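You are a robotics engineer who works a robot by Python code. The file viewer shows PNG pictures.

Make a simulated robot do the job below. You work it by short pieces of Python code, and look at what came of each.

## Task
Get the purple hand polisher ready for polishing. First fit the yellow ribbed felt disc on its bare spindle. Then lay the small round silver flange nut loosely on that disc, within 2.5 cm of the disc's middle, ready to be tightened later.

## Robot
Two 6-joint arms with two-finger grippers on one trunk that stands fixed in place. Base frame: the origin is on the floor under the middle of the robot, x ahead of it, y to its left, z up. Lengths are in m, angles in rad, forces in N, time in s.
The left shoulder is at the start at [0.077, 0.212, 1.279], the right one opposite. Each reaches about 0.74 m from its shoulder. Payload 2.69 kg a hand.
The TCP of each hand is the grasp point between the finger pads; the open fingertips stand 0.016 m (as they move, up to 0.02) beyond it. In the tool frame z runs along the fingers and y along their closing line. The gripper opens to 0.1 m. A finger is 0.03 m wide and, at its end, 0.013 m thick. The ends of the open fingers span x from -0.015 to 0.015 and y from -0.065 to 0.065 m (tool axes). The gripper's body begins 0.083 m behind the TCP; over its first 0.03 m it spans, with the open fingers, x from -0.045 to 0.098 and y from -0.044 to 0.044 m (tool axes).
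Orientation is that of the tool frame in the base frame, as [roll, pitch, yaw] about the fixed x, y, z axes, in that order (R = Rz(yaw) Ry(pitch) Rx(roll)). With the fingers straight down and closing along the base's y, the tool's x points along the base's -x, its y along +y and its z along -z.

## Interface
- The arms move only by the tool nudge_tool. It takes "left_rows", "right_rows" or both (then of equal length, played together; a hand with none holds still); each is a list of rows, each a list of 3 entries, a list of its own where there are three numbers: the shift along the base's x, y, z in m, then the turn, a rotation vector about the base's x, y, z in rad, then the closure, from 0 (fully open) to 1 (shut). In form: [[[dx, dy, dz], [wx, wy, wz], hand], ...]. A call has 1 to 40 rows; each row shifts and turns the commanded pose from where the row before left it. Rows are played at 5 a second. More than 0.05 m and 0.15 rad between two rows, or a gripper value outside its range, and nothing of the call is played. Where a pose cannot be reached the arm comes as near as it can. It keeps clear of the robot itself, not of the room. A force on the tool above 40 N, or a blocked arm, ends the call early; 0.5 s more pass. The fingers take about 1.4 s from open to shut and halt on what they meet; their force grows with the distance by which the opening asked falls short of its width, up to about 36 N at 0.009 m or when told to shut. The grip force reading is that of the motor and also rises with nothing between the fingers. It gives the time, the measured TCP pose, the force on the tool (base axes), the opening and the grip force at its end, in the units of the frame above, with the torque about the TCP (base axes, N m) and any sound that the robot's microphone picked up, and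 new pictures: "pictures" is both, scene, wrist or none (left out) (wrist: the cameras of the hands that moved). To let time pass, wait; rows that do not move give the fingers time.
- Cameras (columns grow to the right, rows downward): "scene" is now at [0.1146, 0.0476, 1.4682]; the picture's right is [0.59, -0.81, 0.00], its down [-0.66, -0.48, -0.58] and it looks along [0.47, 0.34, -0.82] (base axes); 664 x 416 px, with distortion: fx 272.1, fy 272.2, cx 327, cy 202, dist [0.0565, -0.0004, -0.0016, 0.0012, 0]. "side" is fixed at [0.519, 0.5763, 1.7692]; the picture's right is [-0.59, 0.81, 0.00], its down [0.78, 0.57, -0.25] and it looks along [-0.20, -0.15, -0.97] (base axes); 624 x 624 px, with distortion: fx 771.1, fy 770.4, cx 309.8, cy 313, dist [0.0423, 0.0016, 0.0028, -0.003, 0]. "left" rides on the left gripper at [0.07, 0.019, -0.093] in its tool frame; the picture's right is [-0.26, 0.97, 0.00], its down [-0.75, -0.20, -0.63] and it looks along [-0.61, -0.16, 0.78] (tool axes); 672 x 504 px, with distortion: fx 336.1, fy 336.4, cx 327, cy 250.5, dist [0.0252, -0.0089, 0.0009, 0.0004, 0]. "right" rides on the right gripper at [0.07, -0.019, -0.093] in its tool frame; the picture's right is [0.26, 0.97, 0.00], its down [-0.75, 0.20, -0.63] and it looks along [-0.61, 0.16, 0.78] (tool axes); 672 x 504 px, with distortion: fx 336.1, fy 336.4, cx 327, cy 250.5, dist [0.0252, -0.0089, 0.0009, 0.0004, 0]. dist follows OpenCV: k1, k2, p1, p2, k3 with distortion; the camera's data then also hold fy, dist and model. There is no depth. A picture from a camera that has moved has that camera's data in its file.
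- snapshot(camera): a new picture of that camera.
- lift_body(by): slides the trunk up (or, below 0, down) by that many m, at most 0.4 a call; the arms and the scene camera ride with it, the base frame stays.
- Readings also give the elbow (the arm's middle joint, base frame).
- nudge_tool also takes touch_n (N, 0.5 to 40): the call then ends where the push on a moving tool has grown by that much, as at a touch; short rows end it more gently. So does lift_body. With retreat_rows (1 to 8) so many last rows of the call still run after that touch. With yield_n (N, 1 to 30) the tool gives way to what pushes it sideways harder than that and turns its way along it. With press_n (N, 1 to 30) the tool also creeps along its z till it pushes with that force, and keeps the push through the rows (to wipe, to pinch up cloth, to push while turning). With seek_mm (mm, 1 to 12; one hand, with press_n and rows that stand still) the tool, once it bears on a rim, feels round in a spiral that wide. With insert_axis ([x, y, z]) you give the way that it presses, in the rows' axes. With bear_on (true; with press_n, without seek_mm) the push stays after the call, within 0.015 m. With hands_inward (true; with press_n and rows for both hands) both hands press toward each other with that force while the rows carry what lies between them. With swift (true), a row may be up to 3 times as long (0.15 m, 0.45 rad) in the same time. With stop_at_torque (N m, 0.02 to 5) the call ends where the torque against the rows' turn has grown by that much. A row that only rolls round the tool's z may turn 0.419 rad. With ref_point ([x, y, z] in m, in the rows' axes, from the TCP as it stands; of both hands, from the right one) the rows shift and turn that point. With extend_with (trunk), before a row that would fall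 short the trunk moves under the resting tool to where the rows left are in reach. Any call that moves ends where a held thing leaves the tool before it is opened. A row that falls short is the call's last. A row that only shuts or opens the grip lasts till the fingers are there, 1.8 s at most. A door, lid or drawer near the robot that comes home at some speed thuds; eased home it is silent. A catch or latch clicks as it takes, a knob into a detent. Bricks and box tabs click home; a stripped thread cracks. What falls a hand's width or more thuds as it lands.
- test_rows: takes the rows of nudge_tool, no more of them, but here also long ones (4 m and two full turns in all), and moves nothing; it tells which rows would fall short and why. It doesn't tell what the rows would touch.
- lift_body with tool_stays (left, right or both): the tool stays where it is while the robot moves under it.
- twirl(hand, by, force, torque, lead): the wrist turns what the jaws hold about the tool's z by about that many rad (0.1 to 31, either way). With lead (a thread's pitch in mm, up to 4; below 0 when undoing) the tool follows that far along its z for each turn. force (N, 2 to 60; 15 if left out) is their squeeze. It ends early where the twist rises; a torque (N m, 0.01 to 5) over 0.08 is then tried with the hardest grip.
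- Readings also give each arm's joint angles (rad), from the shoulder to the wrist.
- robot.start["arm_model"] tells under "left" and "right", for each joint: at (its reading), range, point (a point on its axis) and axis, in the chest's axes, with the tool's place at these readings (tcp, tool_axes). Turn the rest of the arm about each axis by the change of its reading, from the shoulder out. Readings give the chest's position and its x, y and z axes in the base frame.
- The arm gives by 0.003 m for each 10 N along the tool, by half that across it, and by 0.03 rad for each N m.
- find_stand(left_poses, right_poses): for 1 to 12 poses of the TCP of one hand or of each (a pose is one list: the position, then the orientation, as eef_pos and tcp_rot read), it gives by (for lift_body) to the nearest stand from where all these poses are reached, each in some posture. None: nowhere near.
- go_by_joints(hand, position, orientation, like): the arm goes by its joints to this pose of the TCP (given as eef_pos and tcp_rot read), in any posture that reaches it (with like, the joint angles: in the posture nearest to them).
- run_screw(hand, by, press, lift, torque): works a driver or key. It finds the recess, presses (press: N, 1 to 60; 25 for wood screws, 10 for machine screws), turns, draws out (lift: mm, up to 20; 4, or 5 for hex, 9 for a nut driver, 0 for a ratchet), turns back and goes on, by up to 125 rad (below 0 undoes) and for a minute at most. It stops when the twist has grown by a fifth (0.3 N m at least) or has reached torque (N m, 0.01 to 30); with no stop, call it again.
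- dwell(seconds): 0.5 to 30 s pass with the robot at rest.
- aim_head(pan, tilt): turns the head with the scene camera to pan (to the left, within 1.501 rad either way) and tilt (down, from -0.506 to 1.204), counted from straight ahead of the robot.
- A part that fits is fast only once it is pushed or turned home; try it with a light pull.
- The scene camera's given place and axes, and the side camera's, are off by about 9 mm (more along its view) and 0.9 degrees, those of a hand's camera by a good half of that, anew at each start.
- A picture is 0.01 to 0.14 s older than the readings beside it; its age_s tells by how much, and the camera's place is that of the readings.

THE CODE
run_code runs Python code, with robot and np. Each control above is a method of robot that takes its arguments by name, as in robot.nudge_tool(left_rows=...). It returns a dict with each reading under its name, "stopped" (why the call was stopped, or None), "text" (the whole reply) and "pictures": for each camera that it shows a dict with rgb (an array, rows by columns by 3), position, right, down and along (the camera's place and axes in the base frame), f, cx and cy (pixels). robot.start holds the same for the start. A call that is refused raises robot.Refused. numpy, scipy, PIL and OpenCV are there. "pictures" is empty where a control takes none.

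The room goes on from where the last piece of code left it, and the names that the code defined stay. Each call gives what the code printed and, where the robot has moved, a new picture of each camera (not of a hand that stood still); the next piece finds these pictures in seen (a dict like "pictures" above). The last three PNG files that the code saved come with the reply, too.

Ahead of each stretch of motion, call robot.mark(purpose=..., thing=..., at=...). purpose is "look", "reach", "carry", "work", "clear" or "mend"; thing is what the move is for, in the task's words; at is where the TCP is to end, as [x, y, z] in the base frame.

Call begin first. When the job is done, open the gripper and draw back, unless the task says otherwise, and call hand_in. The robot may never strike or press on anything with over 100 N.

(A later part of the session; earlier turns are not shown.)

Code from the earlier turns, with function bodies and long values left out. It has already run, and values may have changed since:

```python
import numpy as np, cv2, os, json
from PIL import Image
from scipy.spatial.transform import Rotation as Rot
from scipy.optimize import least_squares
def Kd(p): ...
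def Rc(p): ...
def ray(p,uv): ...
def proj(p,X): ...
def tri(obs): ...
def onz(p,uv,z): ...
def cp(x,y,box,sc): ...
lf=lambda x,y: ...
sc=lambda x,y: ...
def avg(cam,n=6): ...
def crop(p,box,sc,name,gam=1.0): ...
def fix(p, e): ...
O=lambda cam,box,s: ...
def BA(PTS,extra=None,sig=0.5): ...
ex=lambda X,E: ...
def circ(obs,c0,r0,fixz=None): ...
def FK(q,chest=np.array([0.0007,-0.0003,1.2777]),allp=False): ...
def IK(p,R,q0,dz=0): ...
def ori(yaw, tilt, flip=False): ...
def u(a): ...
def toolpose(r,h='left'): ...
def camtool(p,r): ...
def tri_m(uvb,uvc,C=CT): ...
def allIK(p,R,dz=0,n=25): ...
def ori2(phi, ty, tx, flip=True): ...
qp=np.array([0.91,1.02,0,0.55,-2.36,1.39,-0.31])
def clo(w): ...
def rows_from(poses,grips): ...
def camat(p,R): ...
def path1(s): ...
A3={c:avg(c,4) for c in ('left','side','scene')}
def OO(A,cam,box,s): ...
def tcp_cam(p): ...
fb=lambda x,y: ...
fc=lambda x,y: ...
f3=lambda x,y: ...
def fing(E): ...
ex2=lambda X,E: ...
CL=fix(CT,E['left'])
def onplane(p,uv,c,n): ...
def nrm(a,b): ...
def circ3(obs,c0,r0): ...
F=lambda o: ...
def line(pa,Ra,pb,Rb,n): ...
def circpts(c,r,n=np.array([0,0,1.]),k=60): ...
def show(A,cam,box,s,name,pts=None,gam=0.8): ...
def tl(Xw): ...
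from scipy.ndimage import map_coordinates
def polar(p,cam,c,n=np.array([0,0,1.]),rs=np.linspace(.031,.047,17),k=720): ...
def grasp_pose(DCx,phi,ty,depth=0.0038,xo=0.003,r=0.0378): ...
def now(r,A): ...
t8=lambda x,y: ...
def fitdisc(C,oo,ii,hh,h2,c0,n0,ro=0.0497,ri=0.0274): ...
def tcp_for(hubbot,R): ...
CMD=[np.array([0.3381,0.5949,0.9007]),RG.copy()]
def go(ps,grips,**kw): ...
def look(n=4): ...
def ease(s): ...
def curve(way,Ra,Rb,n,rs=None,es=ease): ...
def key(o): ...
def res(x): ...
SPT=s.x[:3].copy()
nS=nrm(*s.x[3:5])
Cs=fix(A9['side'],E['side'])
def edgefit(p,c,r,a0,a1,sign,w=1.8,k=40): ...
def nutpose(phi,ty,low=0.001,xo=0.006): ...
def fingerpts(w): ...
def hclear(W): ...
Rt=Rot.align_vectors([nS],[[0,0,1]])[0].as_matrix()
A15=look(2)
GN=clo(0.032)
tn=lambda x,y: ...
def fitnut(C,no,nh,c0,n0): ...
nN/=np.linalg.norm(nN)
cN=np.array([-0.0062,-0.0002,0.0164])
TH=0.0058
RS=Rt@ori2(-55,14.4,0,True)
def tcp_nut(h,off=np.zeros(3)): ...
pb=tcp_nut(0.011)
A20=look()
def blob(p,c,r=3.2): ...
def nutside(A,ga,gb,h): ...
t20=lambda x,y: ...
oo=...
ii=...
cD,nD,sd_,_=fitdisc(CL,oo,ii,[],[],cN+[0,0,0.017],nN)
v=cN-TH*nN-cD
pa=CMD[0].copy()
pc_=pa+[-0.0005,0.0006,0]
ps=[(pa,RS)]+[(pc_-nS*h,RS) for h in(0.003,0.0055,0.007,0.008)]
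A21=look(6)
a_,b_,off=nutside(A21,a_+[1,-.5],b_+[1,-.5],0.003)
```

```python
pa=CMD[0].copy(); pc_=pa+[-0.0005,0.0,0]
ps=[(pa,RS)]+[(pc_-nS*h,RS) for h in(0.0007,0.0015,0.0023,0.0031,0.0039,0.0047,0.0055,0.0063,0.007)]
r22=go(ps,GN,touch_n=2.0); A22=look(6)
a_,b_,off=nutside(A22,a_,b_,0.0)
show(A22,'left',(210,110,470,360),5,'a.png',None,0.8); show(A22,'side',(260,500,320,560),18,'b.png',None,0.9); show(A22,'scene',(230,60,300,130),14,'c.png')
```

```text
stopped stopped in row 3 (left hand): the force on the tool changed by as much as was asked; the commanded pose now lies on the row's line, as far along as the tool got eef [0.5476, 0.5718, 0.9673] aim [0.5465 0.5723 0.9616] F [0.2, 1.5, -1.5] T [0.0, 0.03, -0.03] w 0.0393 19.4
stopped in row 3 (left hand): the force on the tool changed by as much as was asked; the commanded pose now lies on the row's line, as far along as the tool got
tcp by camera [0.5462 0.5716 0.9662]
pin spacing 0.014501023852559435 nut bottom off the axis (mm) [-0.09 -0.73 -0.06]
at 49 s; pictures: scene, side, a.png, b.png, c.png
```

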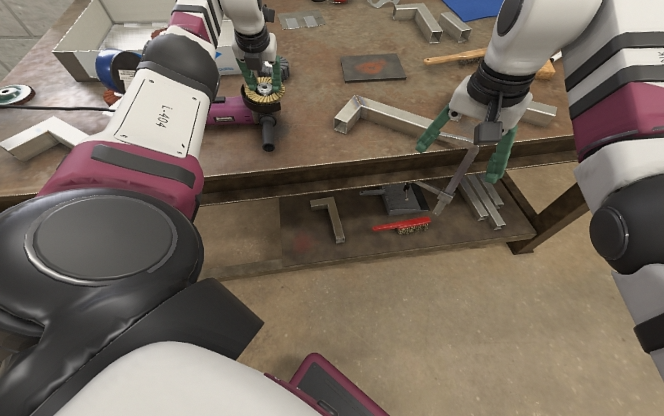

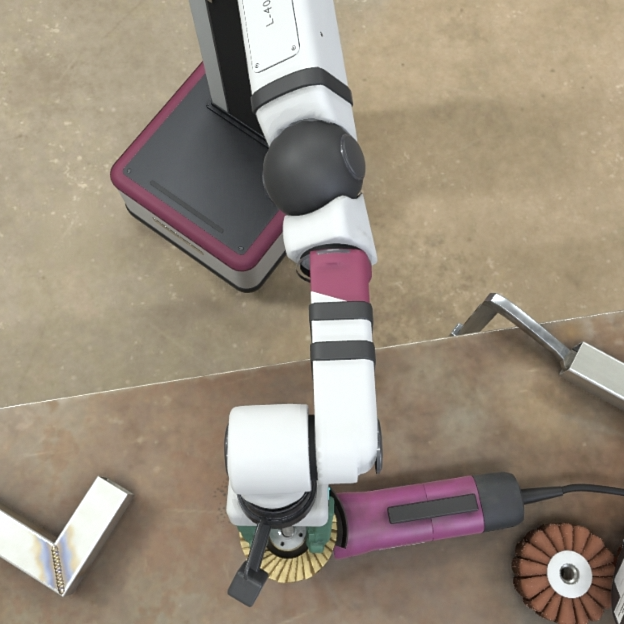

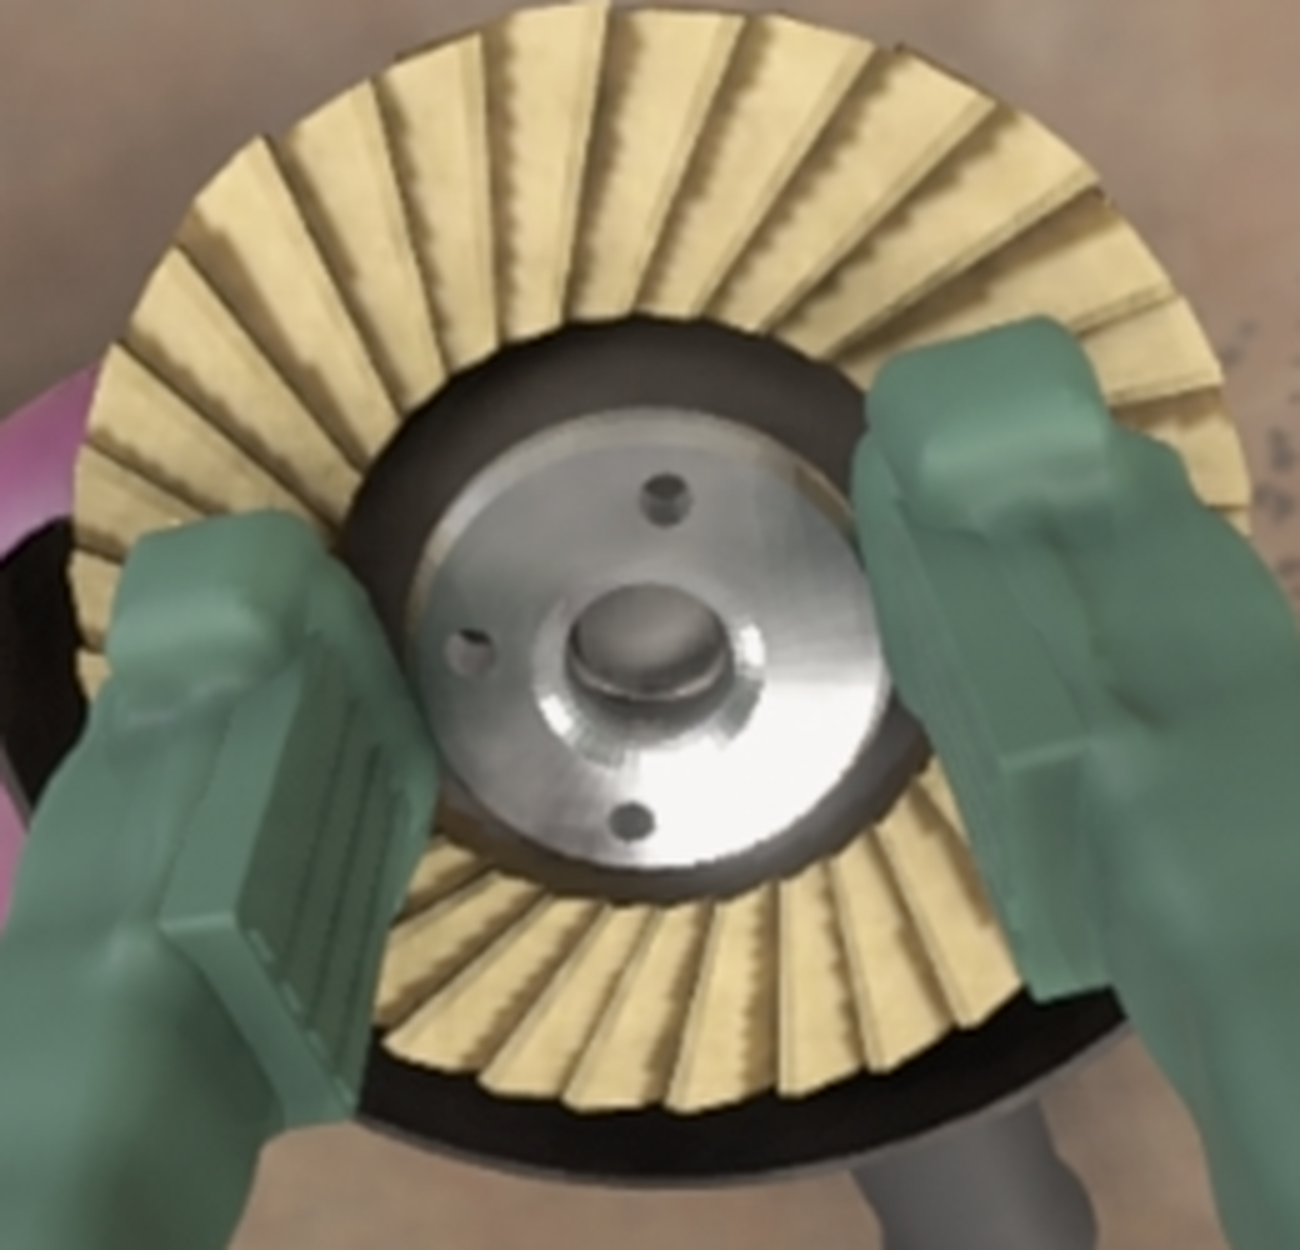

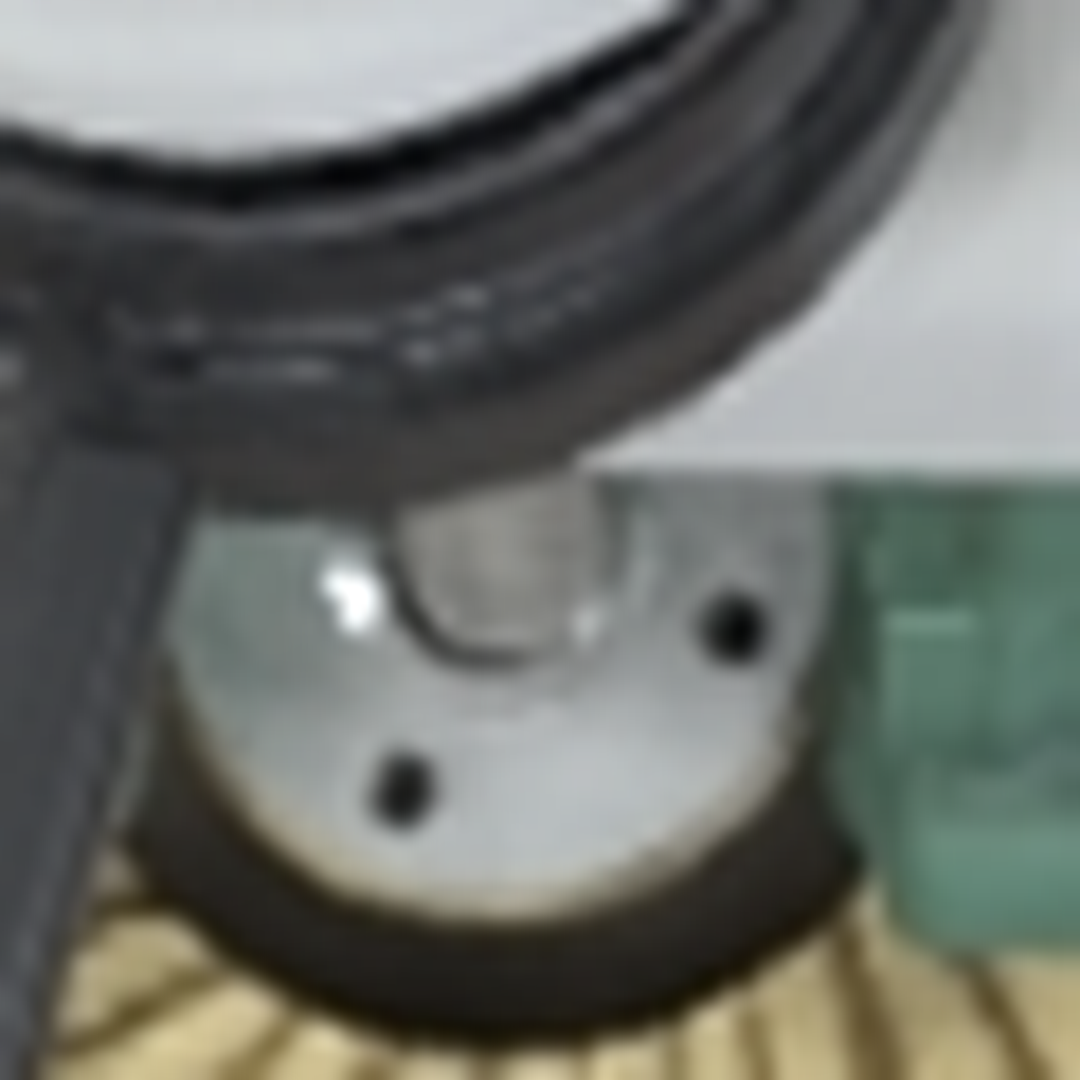

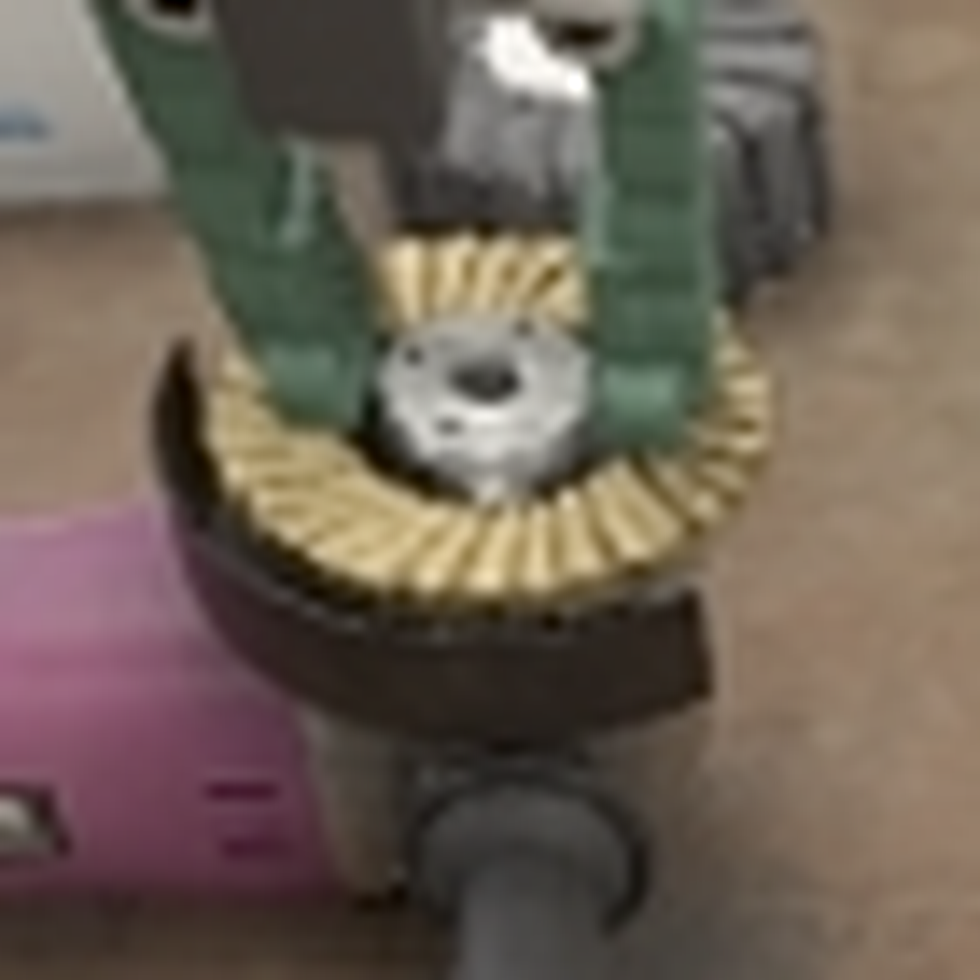

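```python
def ringpose(A,Aref,cref,nref):
    # pose of the felt ring in the tool frame by matching the picture to a reference picture
    g=A['left']['rgb'].astype(float); g0=Aref['left']['rgb'].astype(float)
    a=np.cross(nref,[1,0,0]);a/=np.linalg.norm(a);b=np.cross(nref,a)
    rr,tt=np.meshgrid(np.linspace(.026,.051,30),np.linspace(0,2*np.pi,300,endpoint=False)); L=np.outer((rr*np.cos(tt)).ravel(),a)+np.outer((rr*np.sin(tt)).ravel(),b)
    uv=proj(CL,cref+L); green=cv2.dilate(((g0[...,1]>g0[...,0]+8)).astype(np.uint8),np.ones((19,19)))>0
    ok=~green[uv[:,1].astype(int),uv[:,0].astype(int)]&(np.hypot(uv[:,0]-339,uv[:,1]-238)>54); L=L[ok];uv=uv[ok]
    from scipy.ndimage import gaussian_filter
    x=np.zeros(6)
    for sg in(3,1.5,0.7):
        G=gaussian_filter(g[...,0],sg);G0=gaussian_filter(g0[...,0],sg); v0=map_coordinates(G0,[uv[:,1],uv[:,0]],order=1); v0=(v0-v0.mean())/v0.std()
        def res(x):
            w=proj(CL,cref+x[:3]+Rot.from_rotvec(x[3:]).apply(L)); v=map_coordinates(G,[w[:,1],w[:,0]],order=1); return np.r_[(v-v.mean())/v.std()-v0,x[3:]*100]
        x=least_squares(res,x,x_scale=[.001]*3+[.01]*3,diff_step=None).x
    return cref+x[:3],Rot.from_rotvec(x[3:]).apply(nref)
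def rel(A):
    c,n=ringpose(A,A20,cD,nD); v=cN-TH*nN-c; print('height over felt %.2f'%(1000*v@n),'off (base, mm)',np.round(RS@(v-n*(v@n))*1000,2)); return c,n
rel(A21);rel(A22)
```

```text
height over felt 1.53 off (base, mm) [0.6  0.59 0.05]
height over felt 0.73 off (base, mm) [-0.19  0.12  0.01]
at 49 s; pictures: none, as the robot has not moved
```

```python
CMD[0]=np.array([0.5464,0.5719,0.9668])
pa=CMD[0].copy(); pc_=pa+[0.0001,0.0004,0]
ps=[(pa,RS)]+[(pc_-nS*h,RS) for h in(0.0004,0.0009,0.0014,0.0019,0.0024,0.0029,0.0029,0.0029)]
r23=go(ps,GN,touch_n=3.5); A23=look(6)
a_,b_,off=nutside(A23,a_,b_,0.0); rel(A23)
show(A23,'left',(280,180,400,300),10,'a.png',None,0.8); show(A23,'side',(260,500,320,560),18,'b.png',None,0.9)
```

```text
stopped stopped in row 7 (left hand): the force on the tool changed by as much as was asked; the commanded pose now lies on the row's line, as far along as the tool got eef [0.5477, 0.5717, 0.9677] aim [0.5466 0.5725 0.9639] F [0.3, -0.2, 0.8] T [-0.01, 0.05, 0.04] w 0.0393 19.7
stopped in row 7 (left hand): the force on the tool changed by as much as was asked; the commanded pose now lies on the row's line, as far along as the tool got
tcp by camera [0.5473 0.5724 0.9664]
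pin spacing 0.014546187951481918 nut bottom off the axis (mm) [-0.31 -0.14 -0.02]
height over felt 0.67 off (base, mm) [-0.49  0.61  0.05]
at 51 s; pictures: scene, side, a.png, b.png
```

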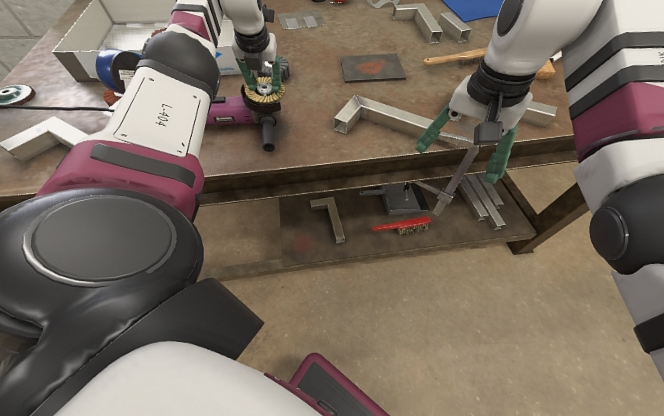

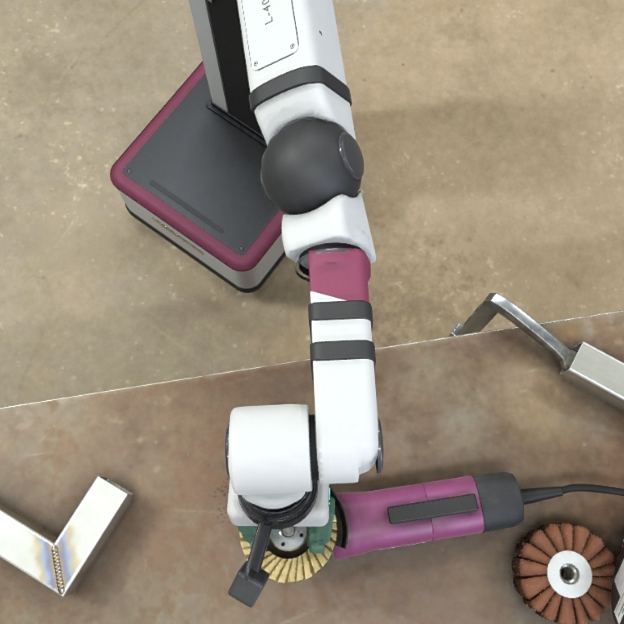

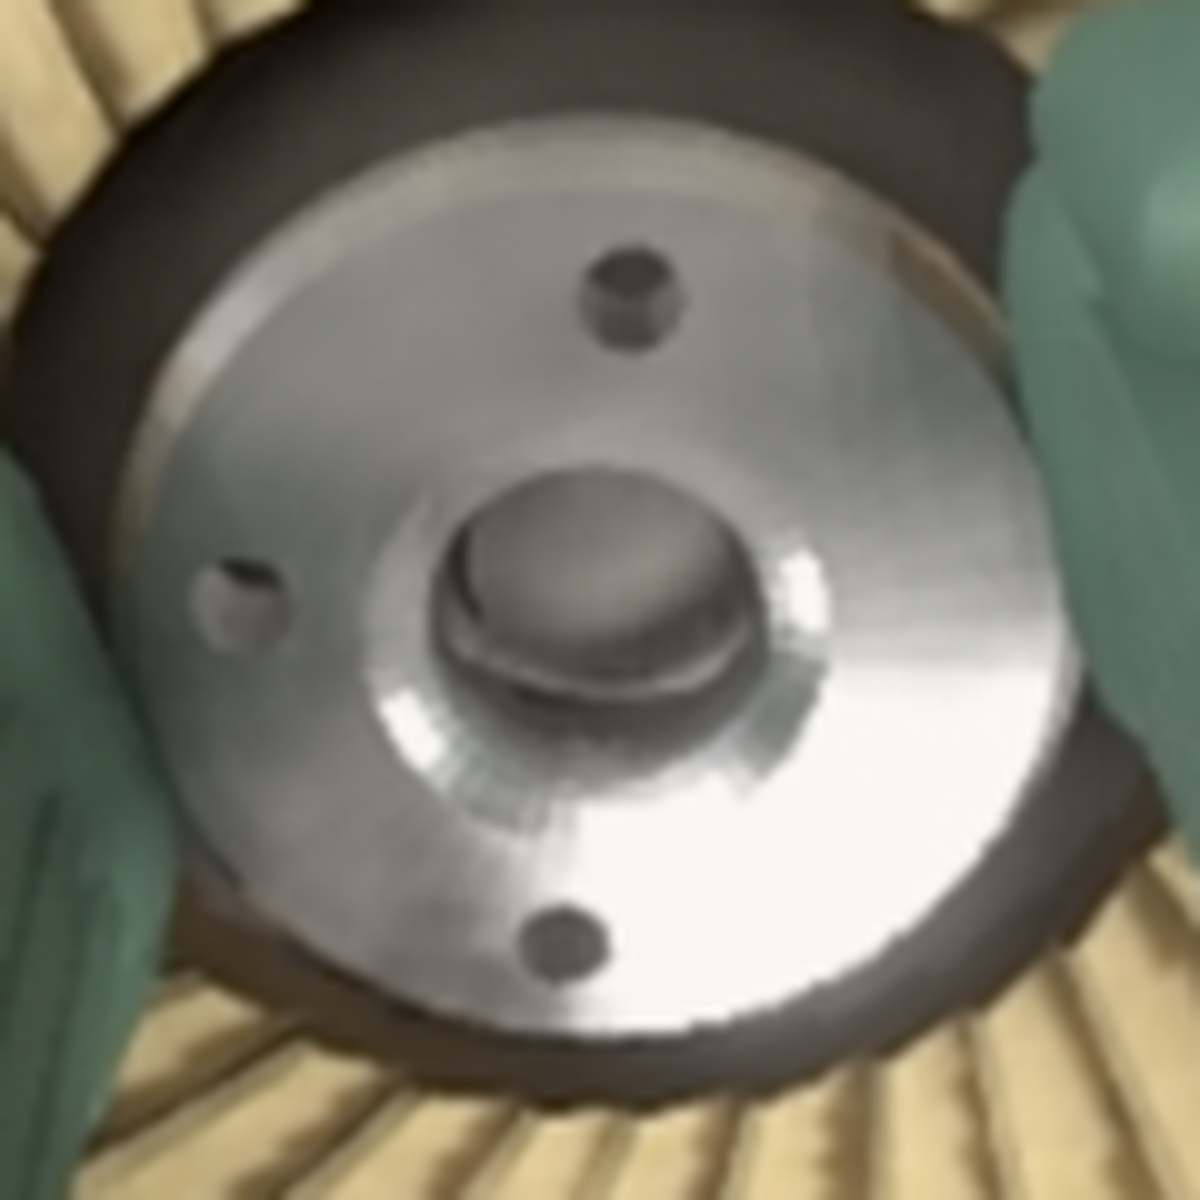

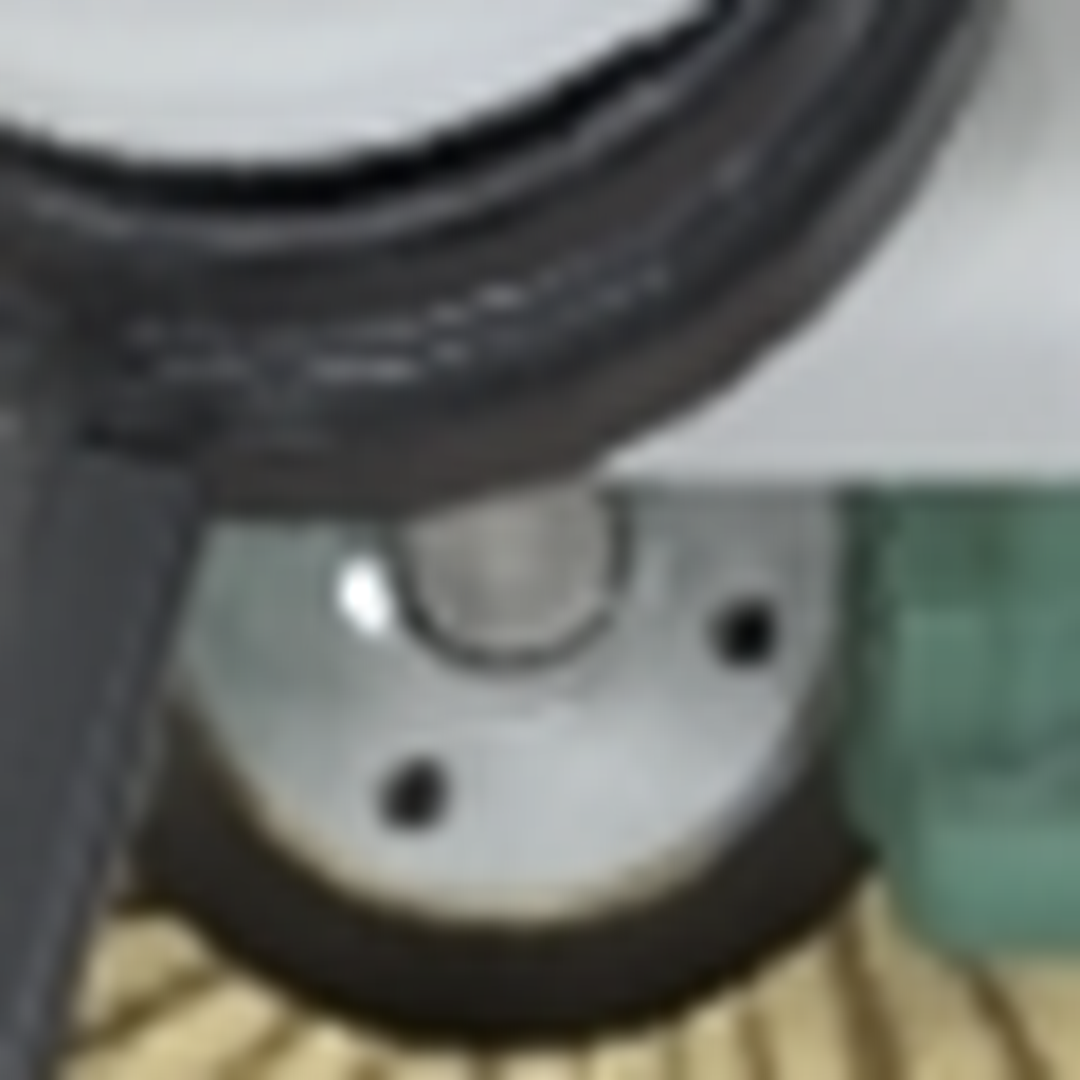

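```python
CMD[0]=np.array([0.5465,0.5723,0.9668])
robot.mark(purpose='clear',thing='small round silver flange nut',at=CMD[0].tolist())
r24=go([(CMD[0],RS)]*5,[clo(0.041),clo(0.046),clo(0.046),clo(0.046)]); A24=look(4)
show(A24,'left',(210,110,470,360),5,'a.png',None,0.8); show(A24,'side',(260,500,320,560),18,'b.png',None,0.9); show(A24,'scene',(230,60,300,130),14,'c.png')
```

```text
stopped None eef [0.548, 0.5715, 0.9679] aim [0.5465 0.5723 0.9668] F [1.3, -0.8, 1.9] T [-0.01, -0.01, 0.01] w 0.0463 0.1
tcp by camera [0.5475 0.5721 0.9666]
at 53 s; pictures: scene, left, side, a.png, b.png, c.png
```

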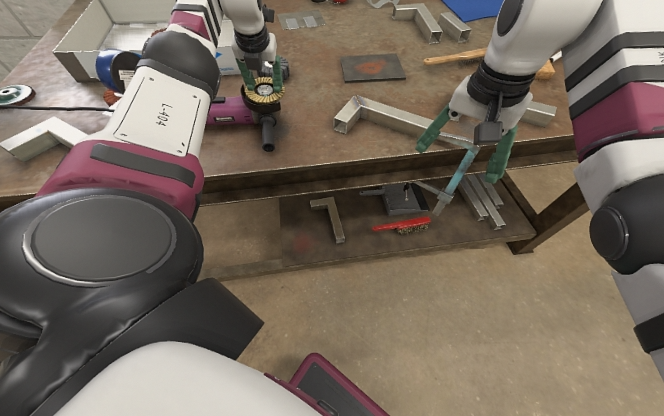

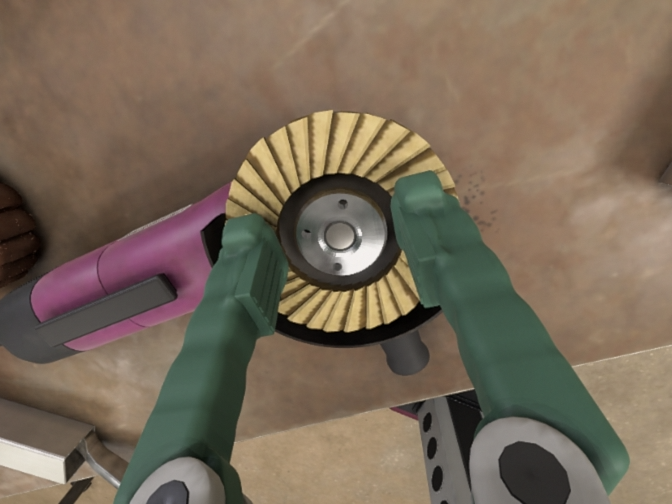

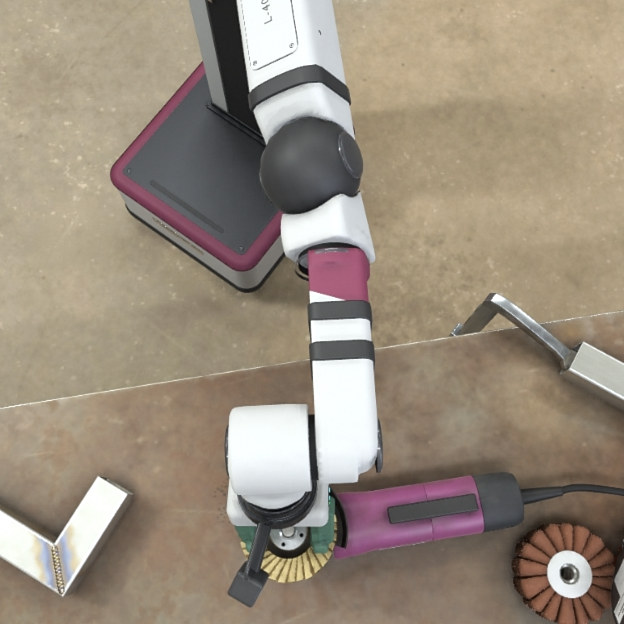

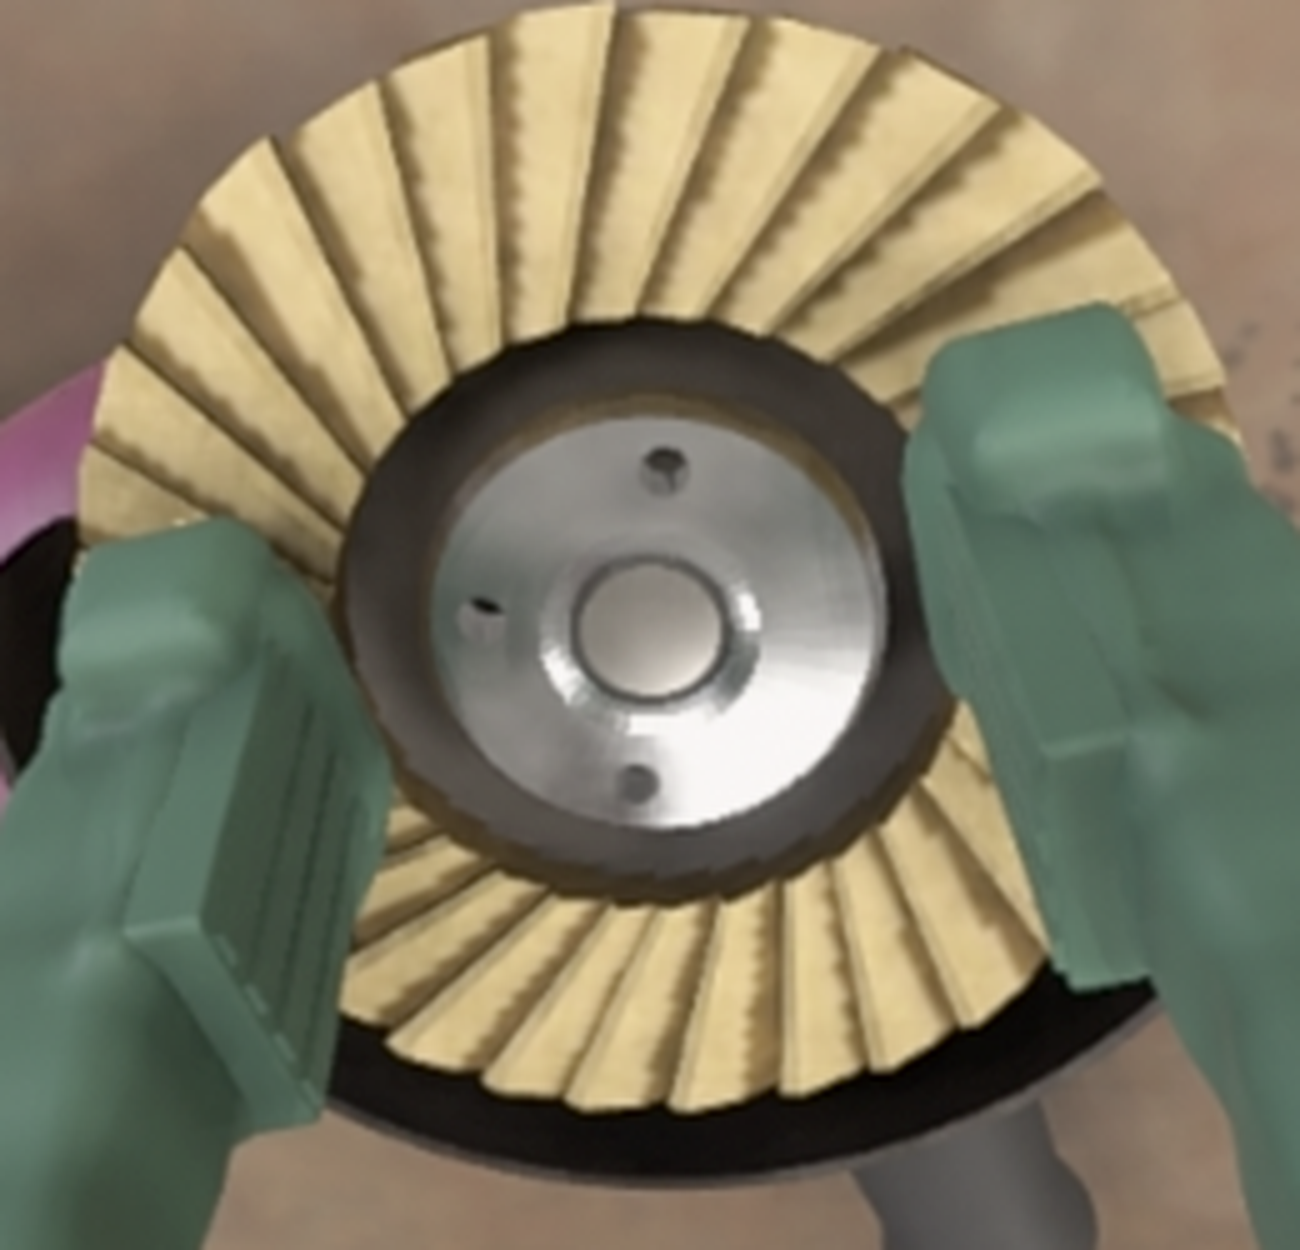

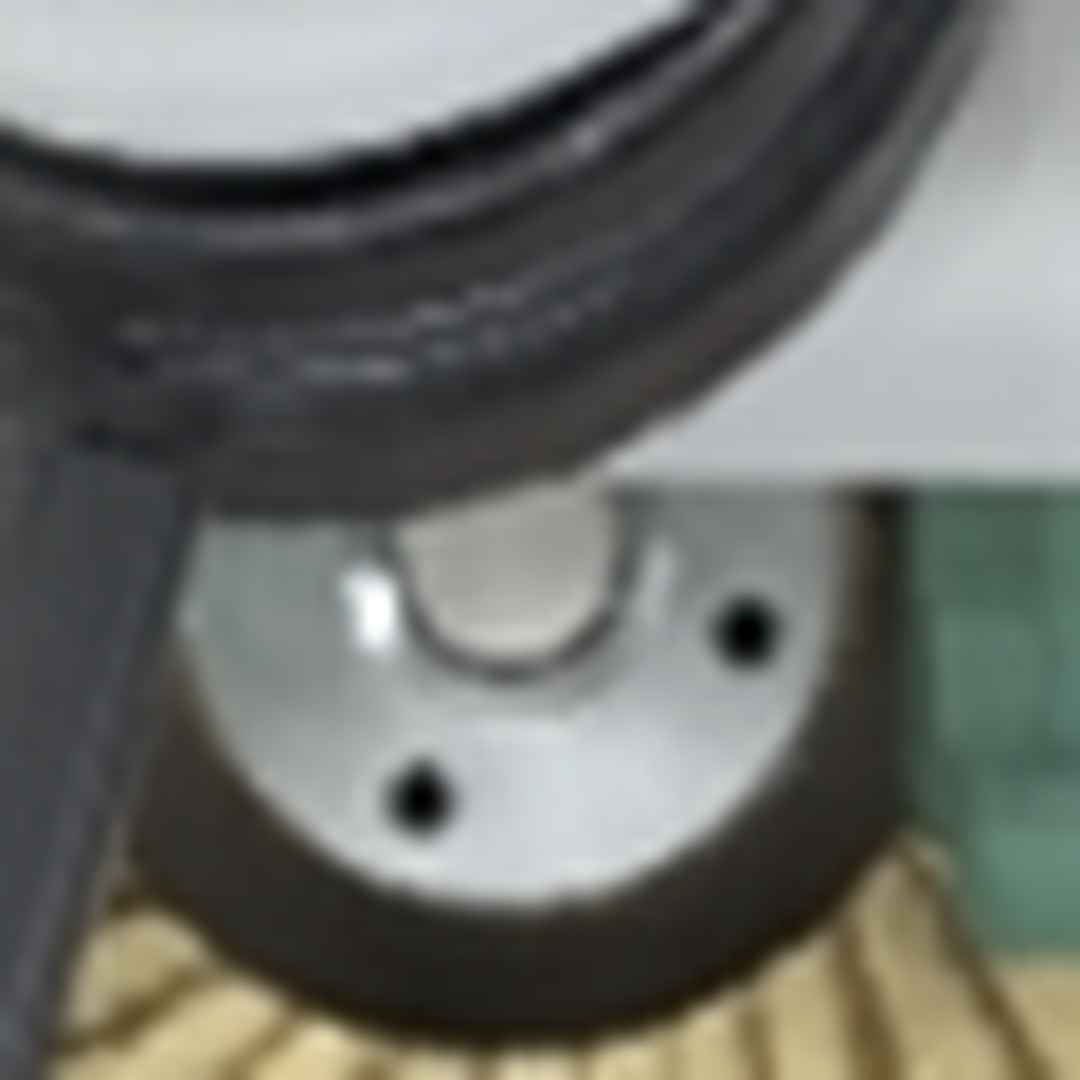

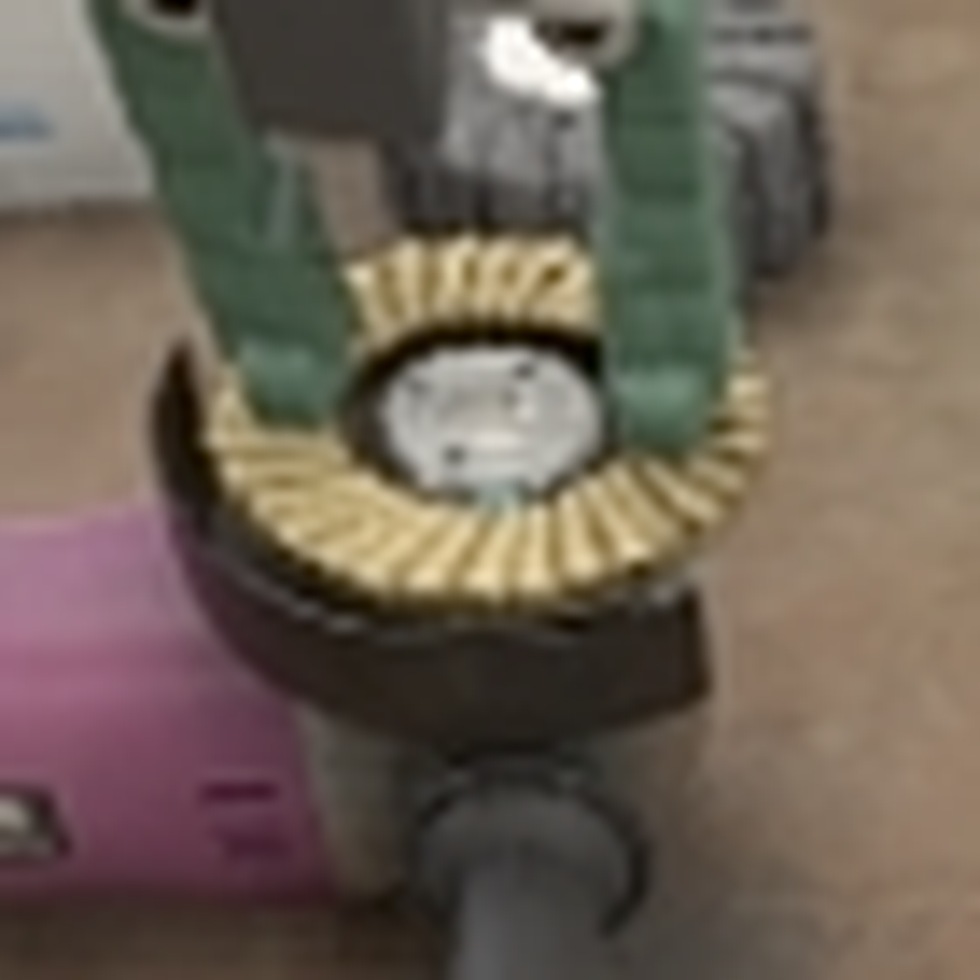

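```python
A24['left']=avg('left',8)
crop(A24['left'],(270,165,410,305),9,'a.png',0.55)
t24=lambda x,y:cp(x,y,(210,110),5)
no2=[t24(*q) for q in [(655,417),(750,435),(825,490),(868,570),(870,660),(825,755),(745,812),(655,829),(560,808),(475,742),(433,640),(445,545),(490,478),(565,432)]]
nh2=[t24(663,471),t24(482,618),t24(635,783)]
c24,n24,r24_,e=fitnut(CL,no2,nh2,cN-0.006*nN,nN); print(c24,n24,r24_,e)
cd,nd=ringpose(A24,A20,cD,nD); v=c24-cd
print('nut top over felt top (mm)',1000*v@nd,'off',np.round(1000*(v-nd*(v@nd)),2),'tilt to disc',np.degrees(np.arccos(n24@nd)),'drop',1000*(cN-c24)@nd)
crop(A3['left'],(220,170,330,270),11,'b.png',0.7); crop(A15['left'],(200,168,330,268),10,'c.png',0.6)
```

```text
[-0.00804934 -0.00021811  0.02363958] [ 0.26234402 -0.02786175 -0.9645721 ] 0.01914625202066577 0.0001338278672282934
nut top over felt top (mm) -0.713428092060809 off [ 0.08 -0.39  0.01] tilt to disc 2.9045163075396747 drop 7.4696356503476
at 53 s; pictures: a.png, b.png, c.png
```

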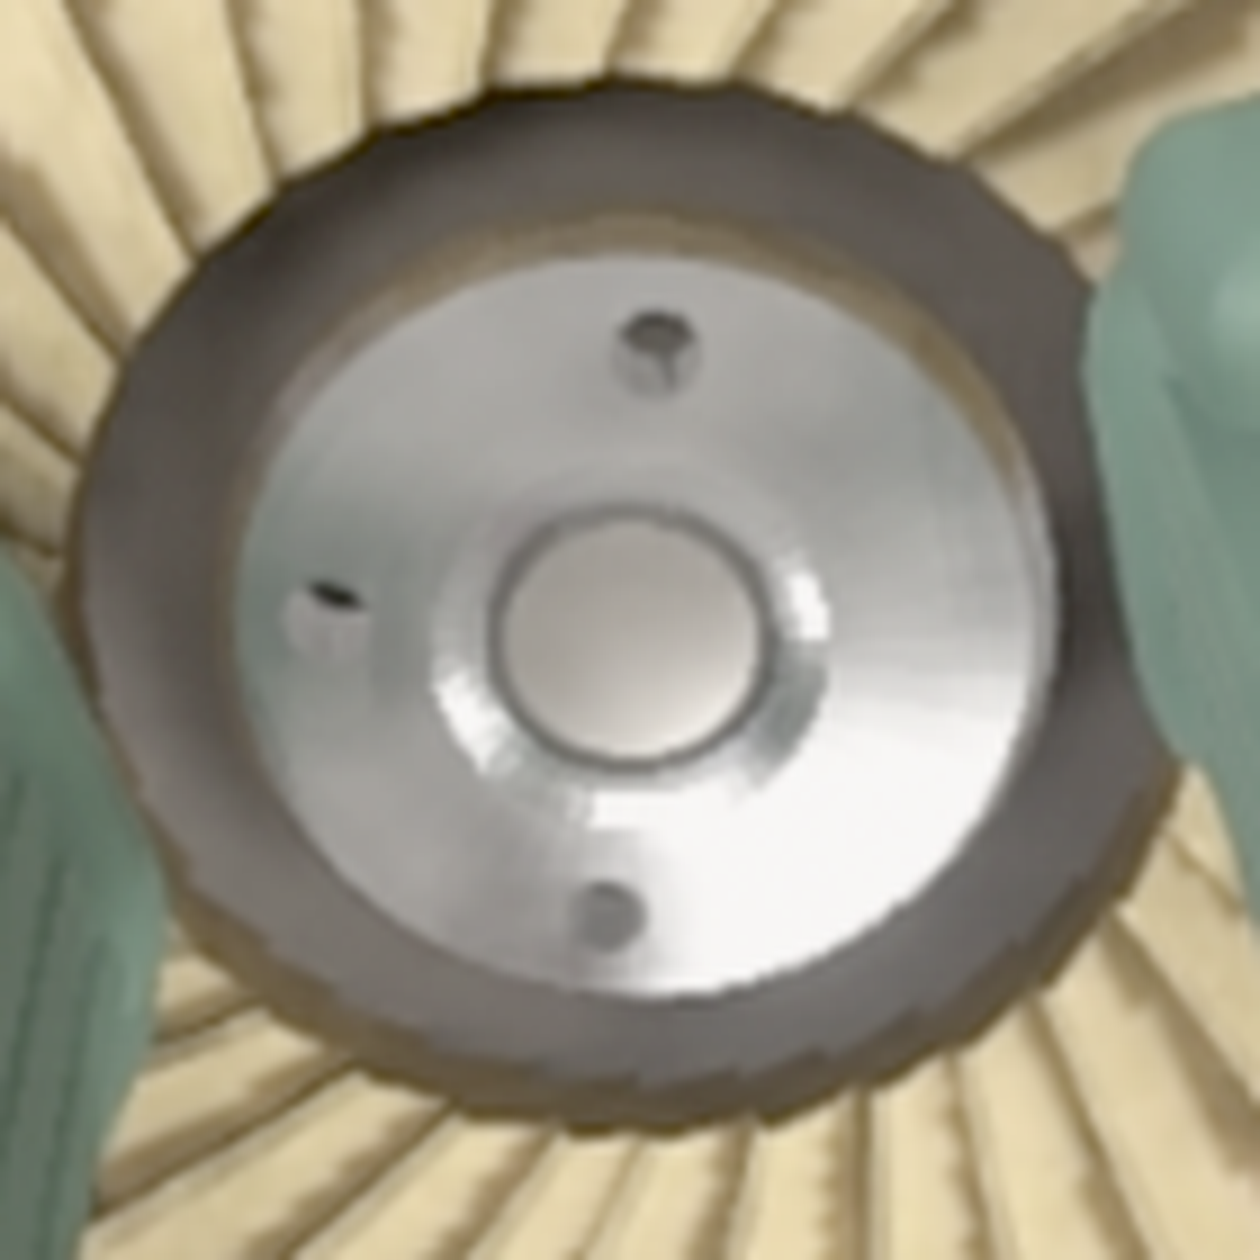

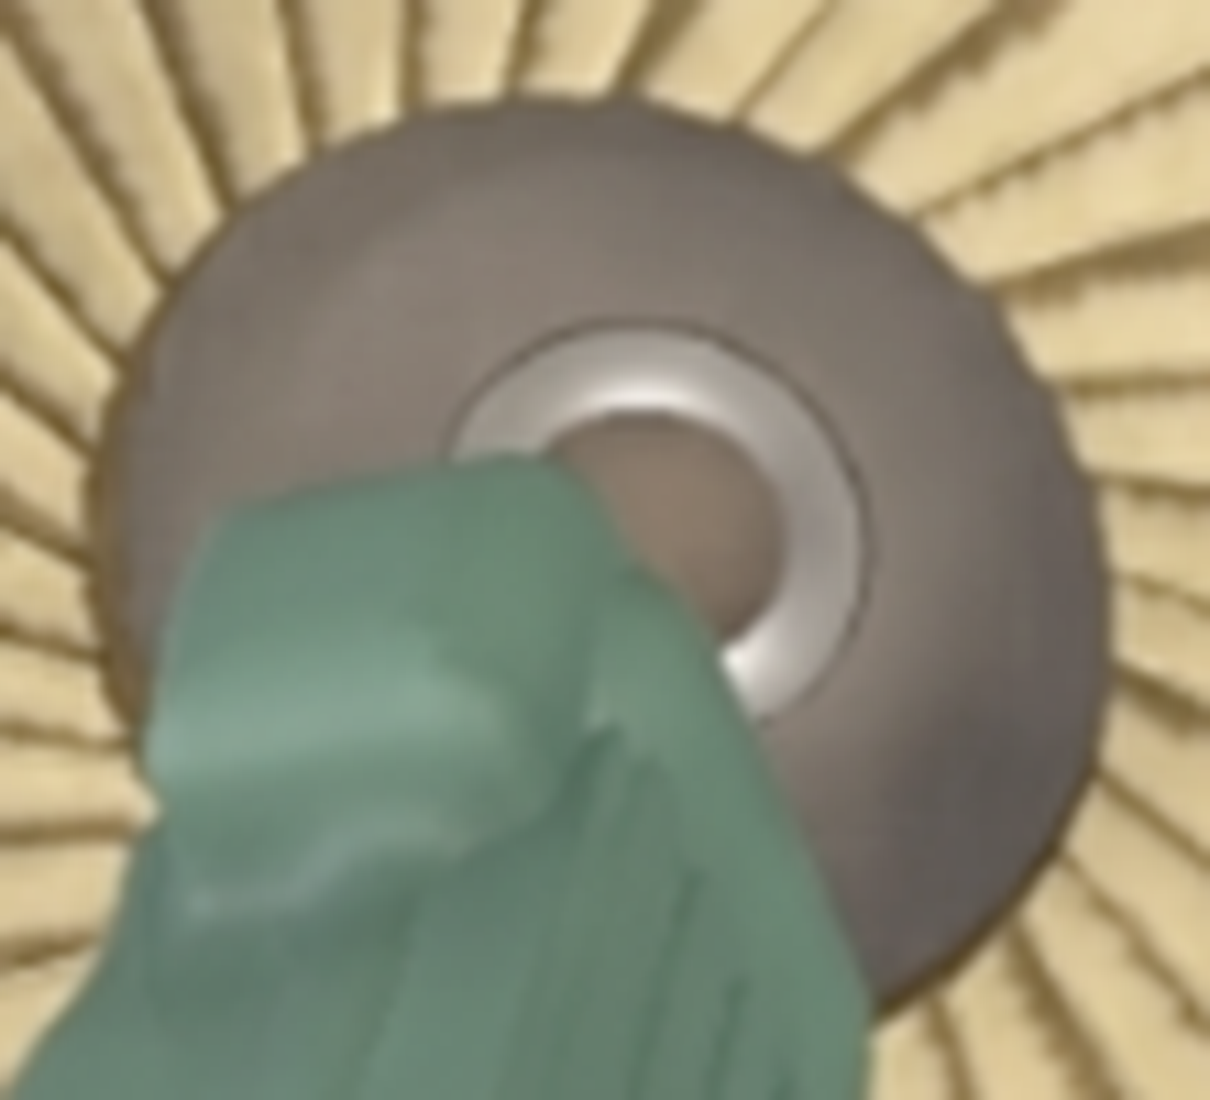

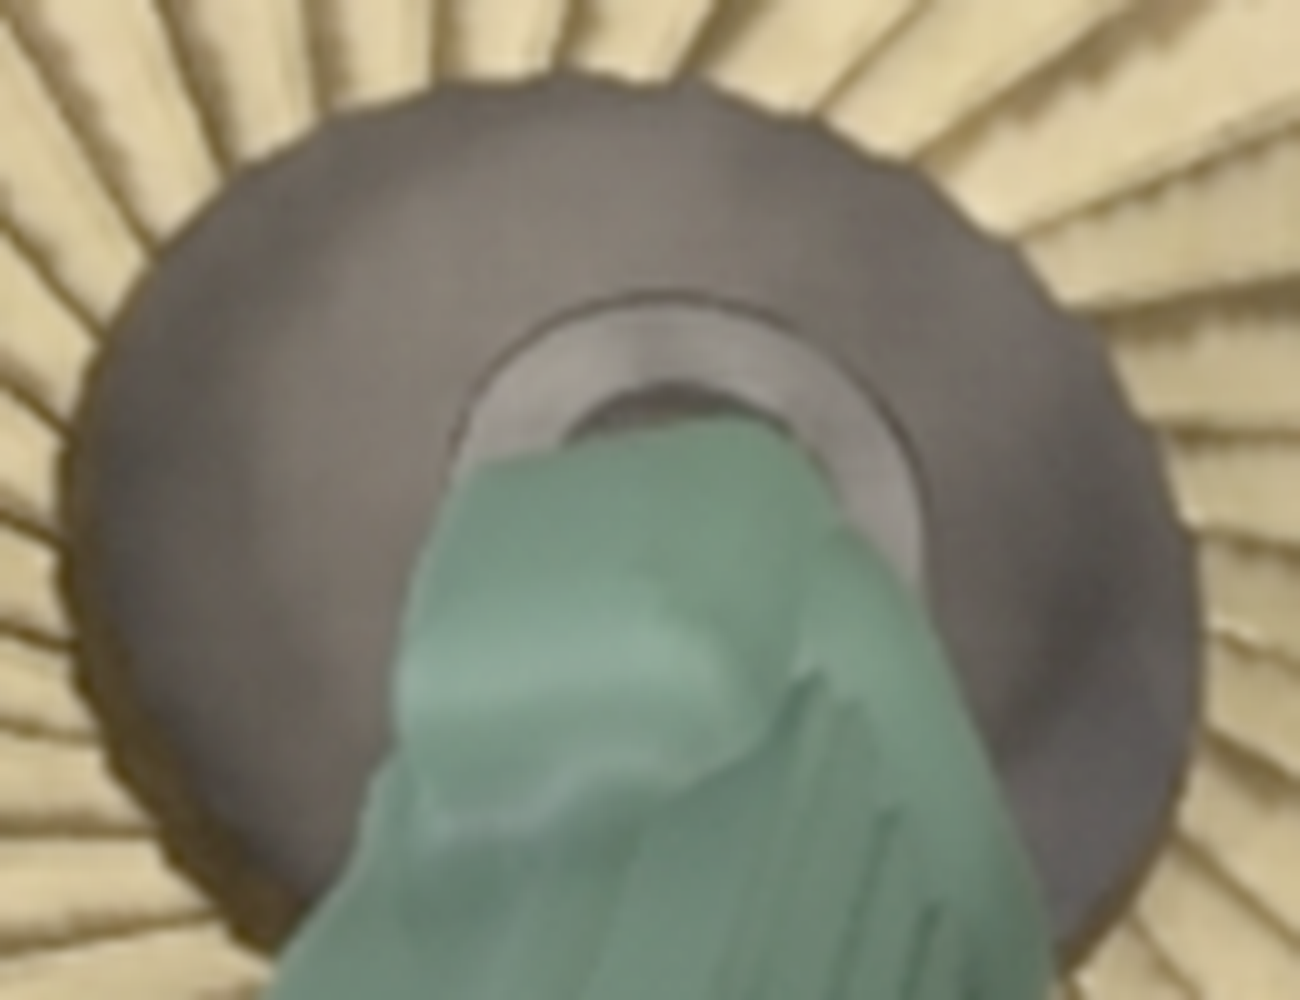

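```python
from scipy.ndimage import gaussian_filter
def edges3(p,c,n,r,w,sign,angs,ch=2):
    g=gaussian_filter(p['rgb'].astype(float)[...,ch],0.5); a=np.cross(n,[0,1,0]);a/=np.linalg.norm(a);b=np.cross(n,a); out=[]
    for t in np.radians(angs):
        rr=np.linspace(r-w,r+w,61); uv=proj(CL,c+np.outer(rr,a*np.cos(t)+b*np.sin(t))); v=map_coordinates(g,[uv[:,1],uv[:,0]],order=3); dv=sign*np.gradient(v); i=np.argmax(dv)
        if 2<i<58 and dv[i]>0.5: out.append(uv[i])
    return out
def circfit(pts,c,n,r):
    a=np.cross(n,[1,0,0]);a/=np.linalg.norm(a);b=np.cross(n,a)
    nn=lambda x:(n+a*x[3]+b*x[4])/np.linalg.norm(n+a*x[3]+b*x[4])
    s=least_squares(lambda x:[np.linalg.norm(onplane(CL,uv,x[:3],nn(x))-x[:3])-r for uv in pts],np.r_[c,0,0],x_scale=[.001]*3+[.02]*2,loss='soft_l1',f_scale=.0001)
    return s.x[:3],nn(s.x),np.std(s.fun),len(pts)
ims=[]
for name,A,c,n in(('held',A23,cN,nN),('laid',A24,c24,nd)):
    pts=edges3(A['left'],c,n,0.0192,0.0007,-1,np.arange(0,360,4)); r=circfit(pts,c,n,0.01915); print(name,r)
    crop(A['left'],(280,178,400,298),10,'t.png',0.7); im=np.array(Image.open('t.png'))
    for x,y in pts: cv2.circle(im,(int((x+.5-280)*10),int((y+.5-178)*10)),3,(255,0,0),-1)
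    for x,y in proj(CL,circpts(r[0],.01915,r[1],120)): cv2.circle(im,(int((x+.5-280)*10),int((y+.5-178)*10)),1,(0,255,0),-1)
    Image.fromarray(im).save(name+'.png')
os.remove('t.png')
p24,R24=now(r24,A24); print('disc',cd,nd,'spindle axis in tool',R24.T@nS)
```

```text
held (array([-0.00626687, -0.00028487,  0.01686386]), array([ 0.24854294,  0.00353951, -0.96861441]), np.float64(0.00010123411813808421), 58)
laid (array([-0.00837668, -0.00022483,  0.02411061]), array([ 0.24551272, -0.01228809, -0.96931548]), np.float64(5.840404372852239e-05), 89)
disc [-0.00793729  0.00019276  0.02294025] [ 0.26234128  0.02282602 -0.96470515] spindle axis in tool [ 0.24909965 -0.00523567 -0.96846371]
at 53 s; pictures: held.png, laid.png
```

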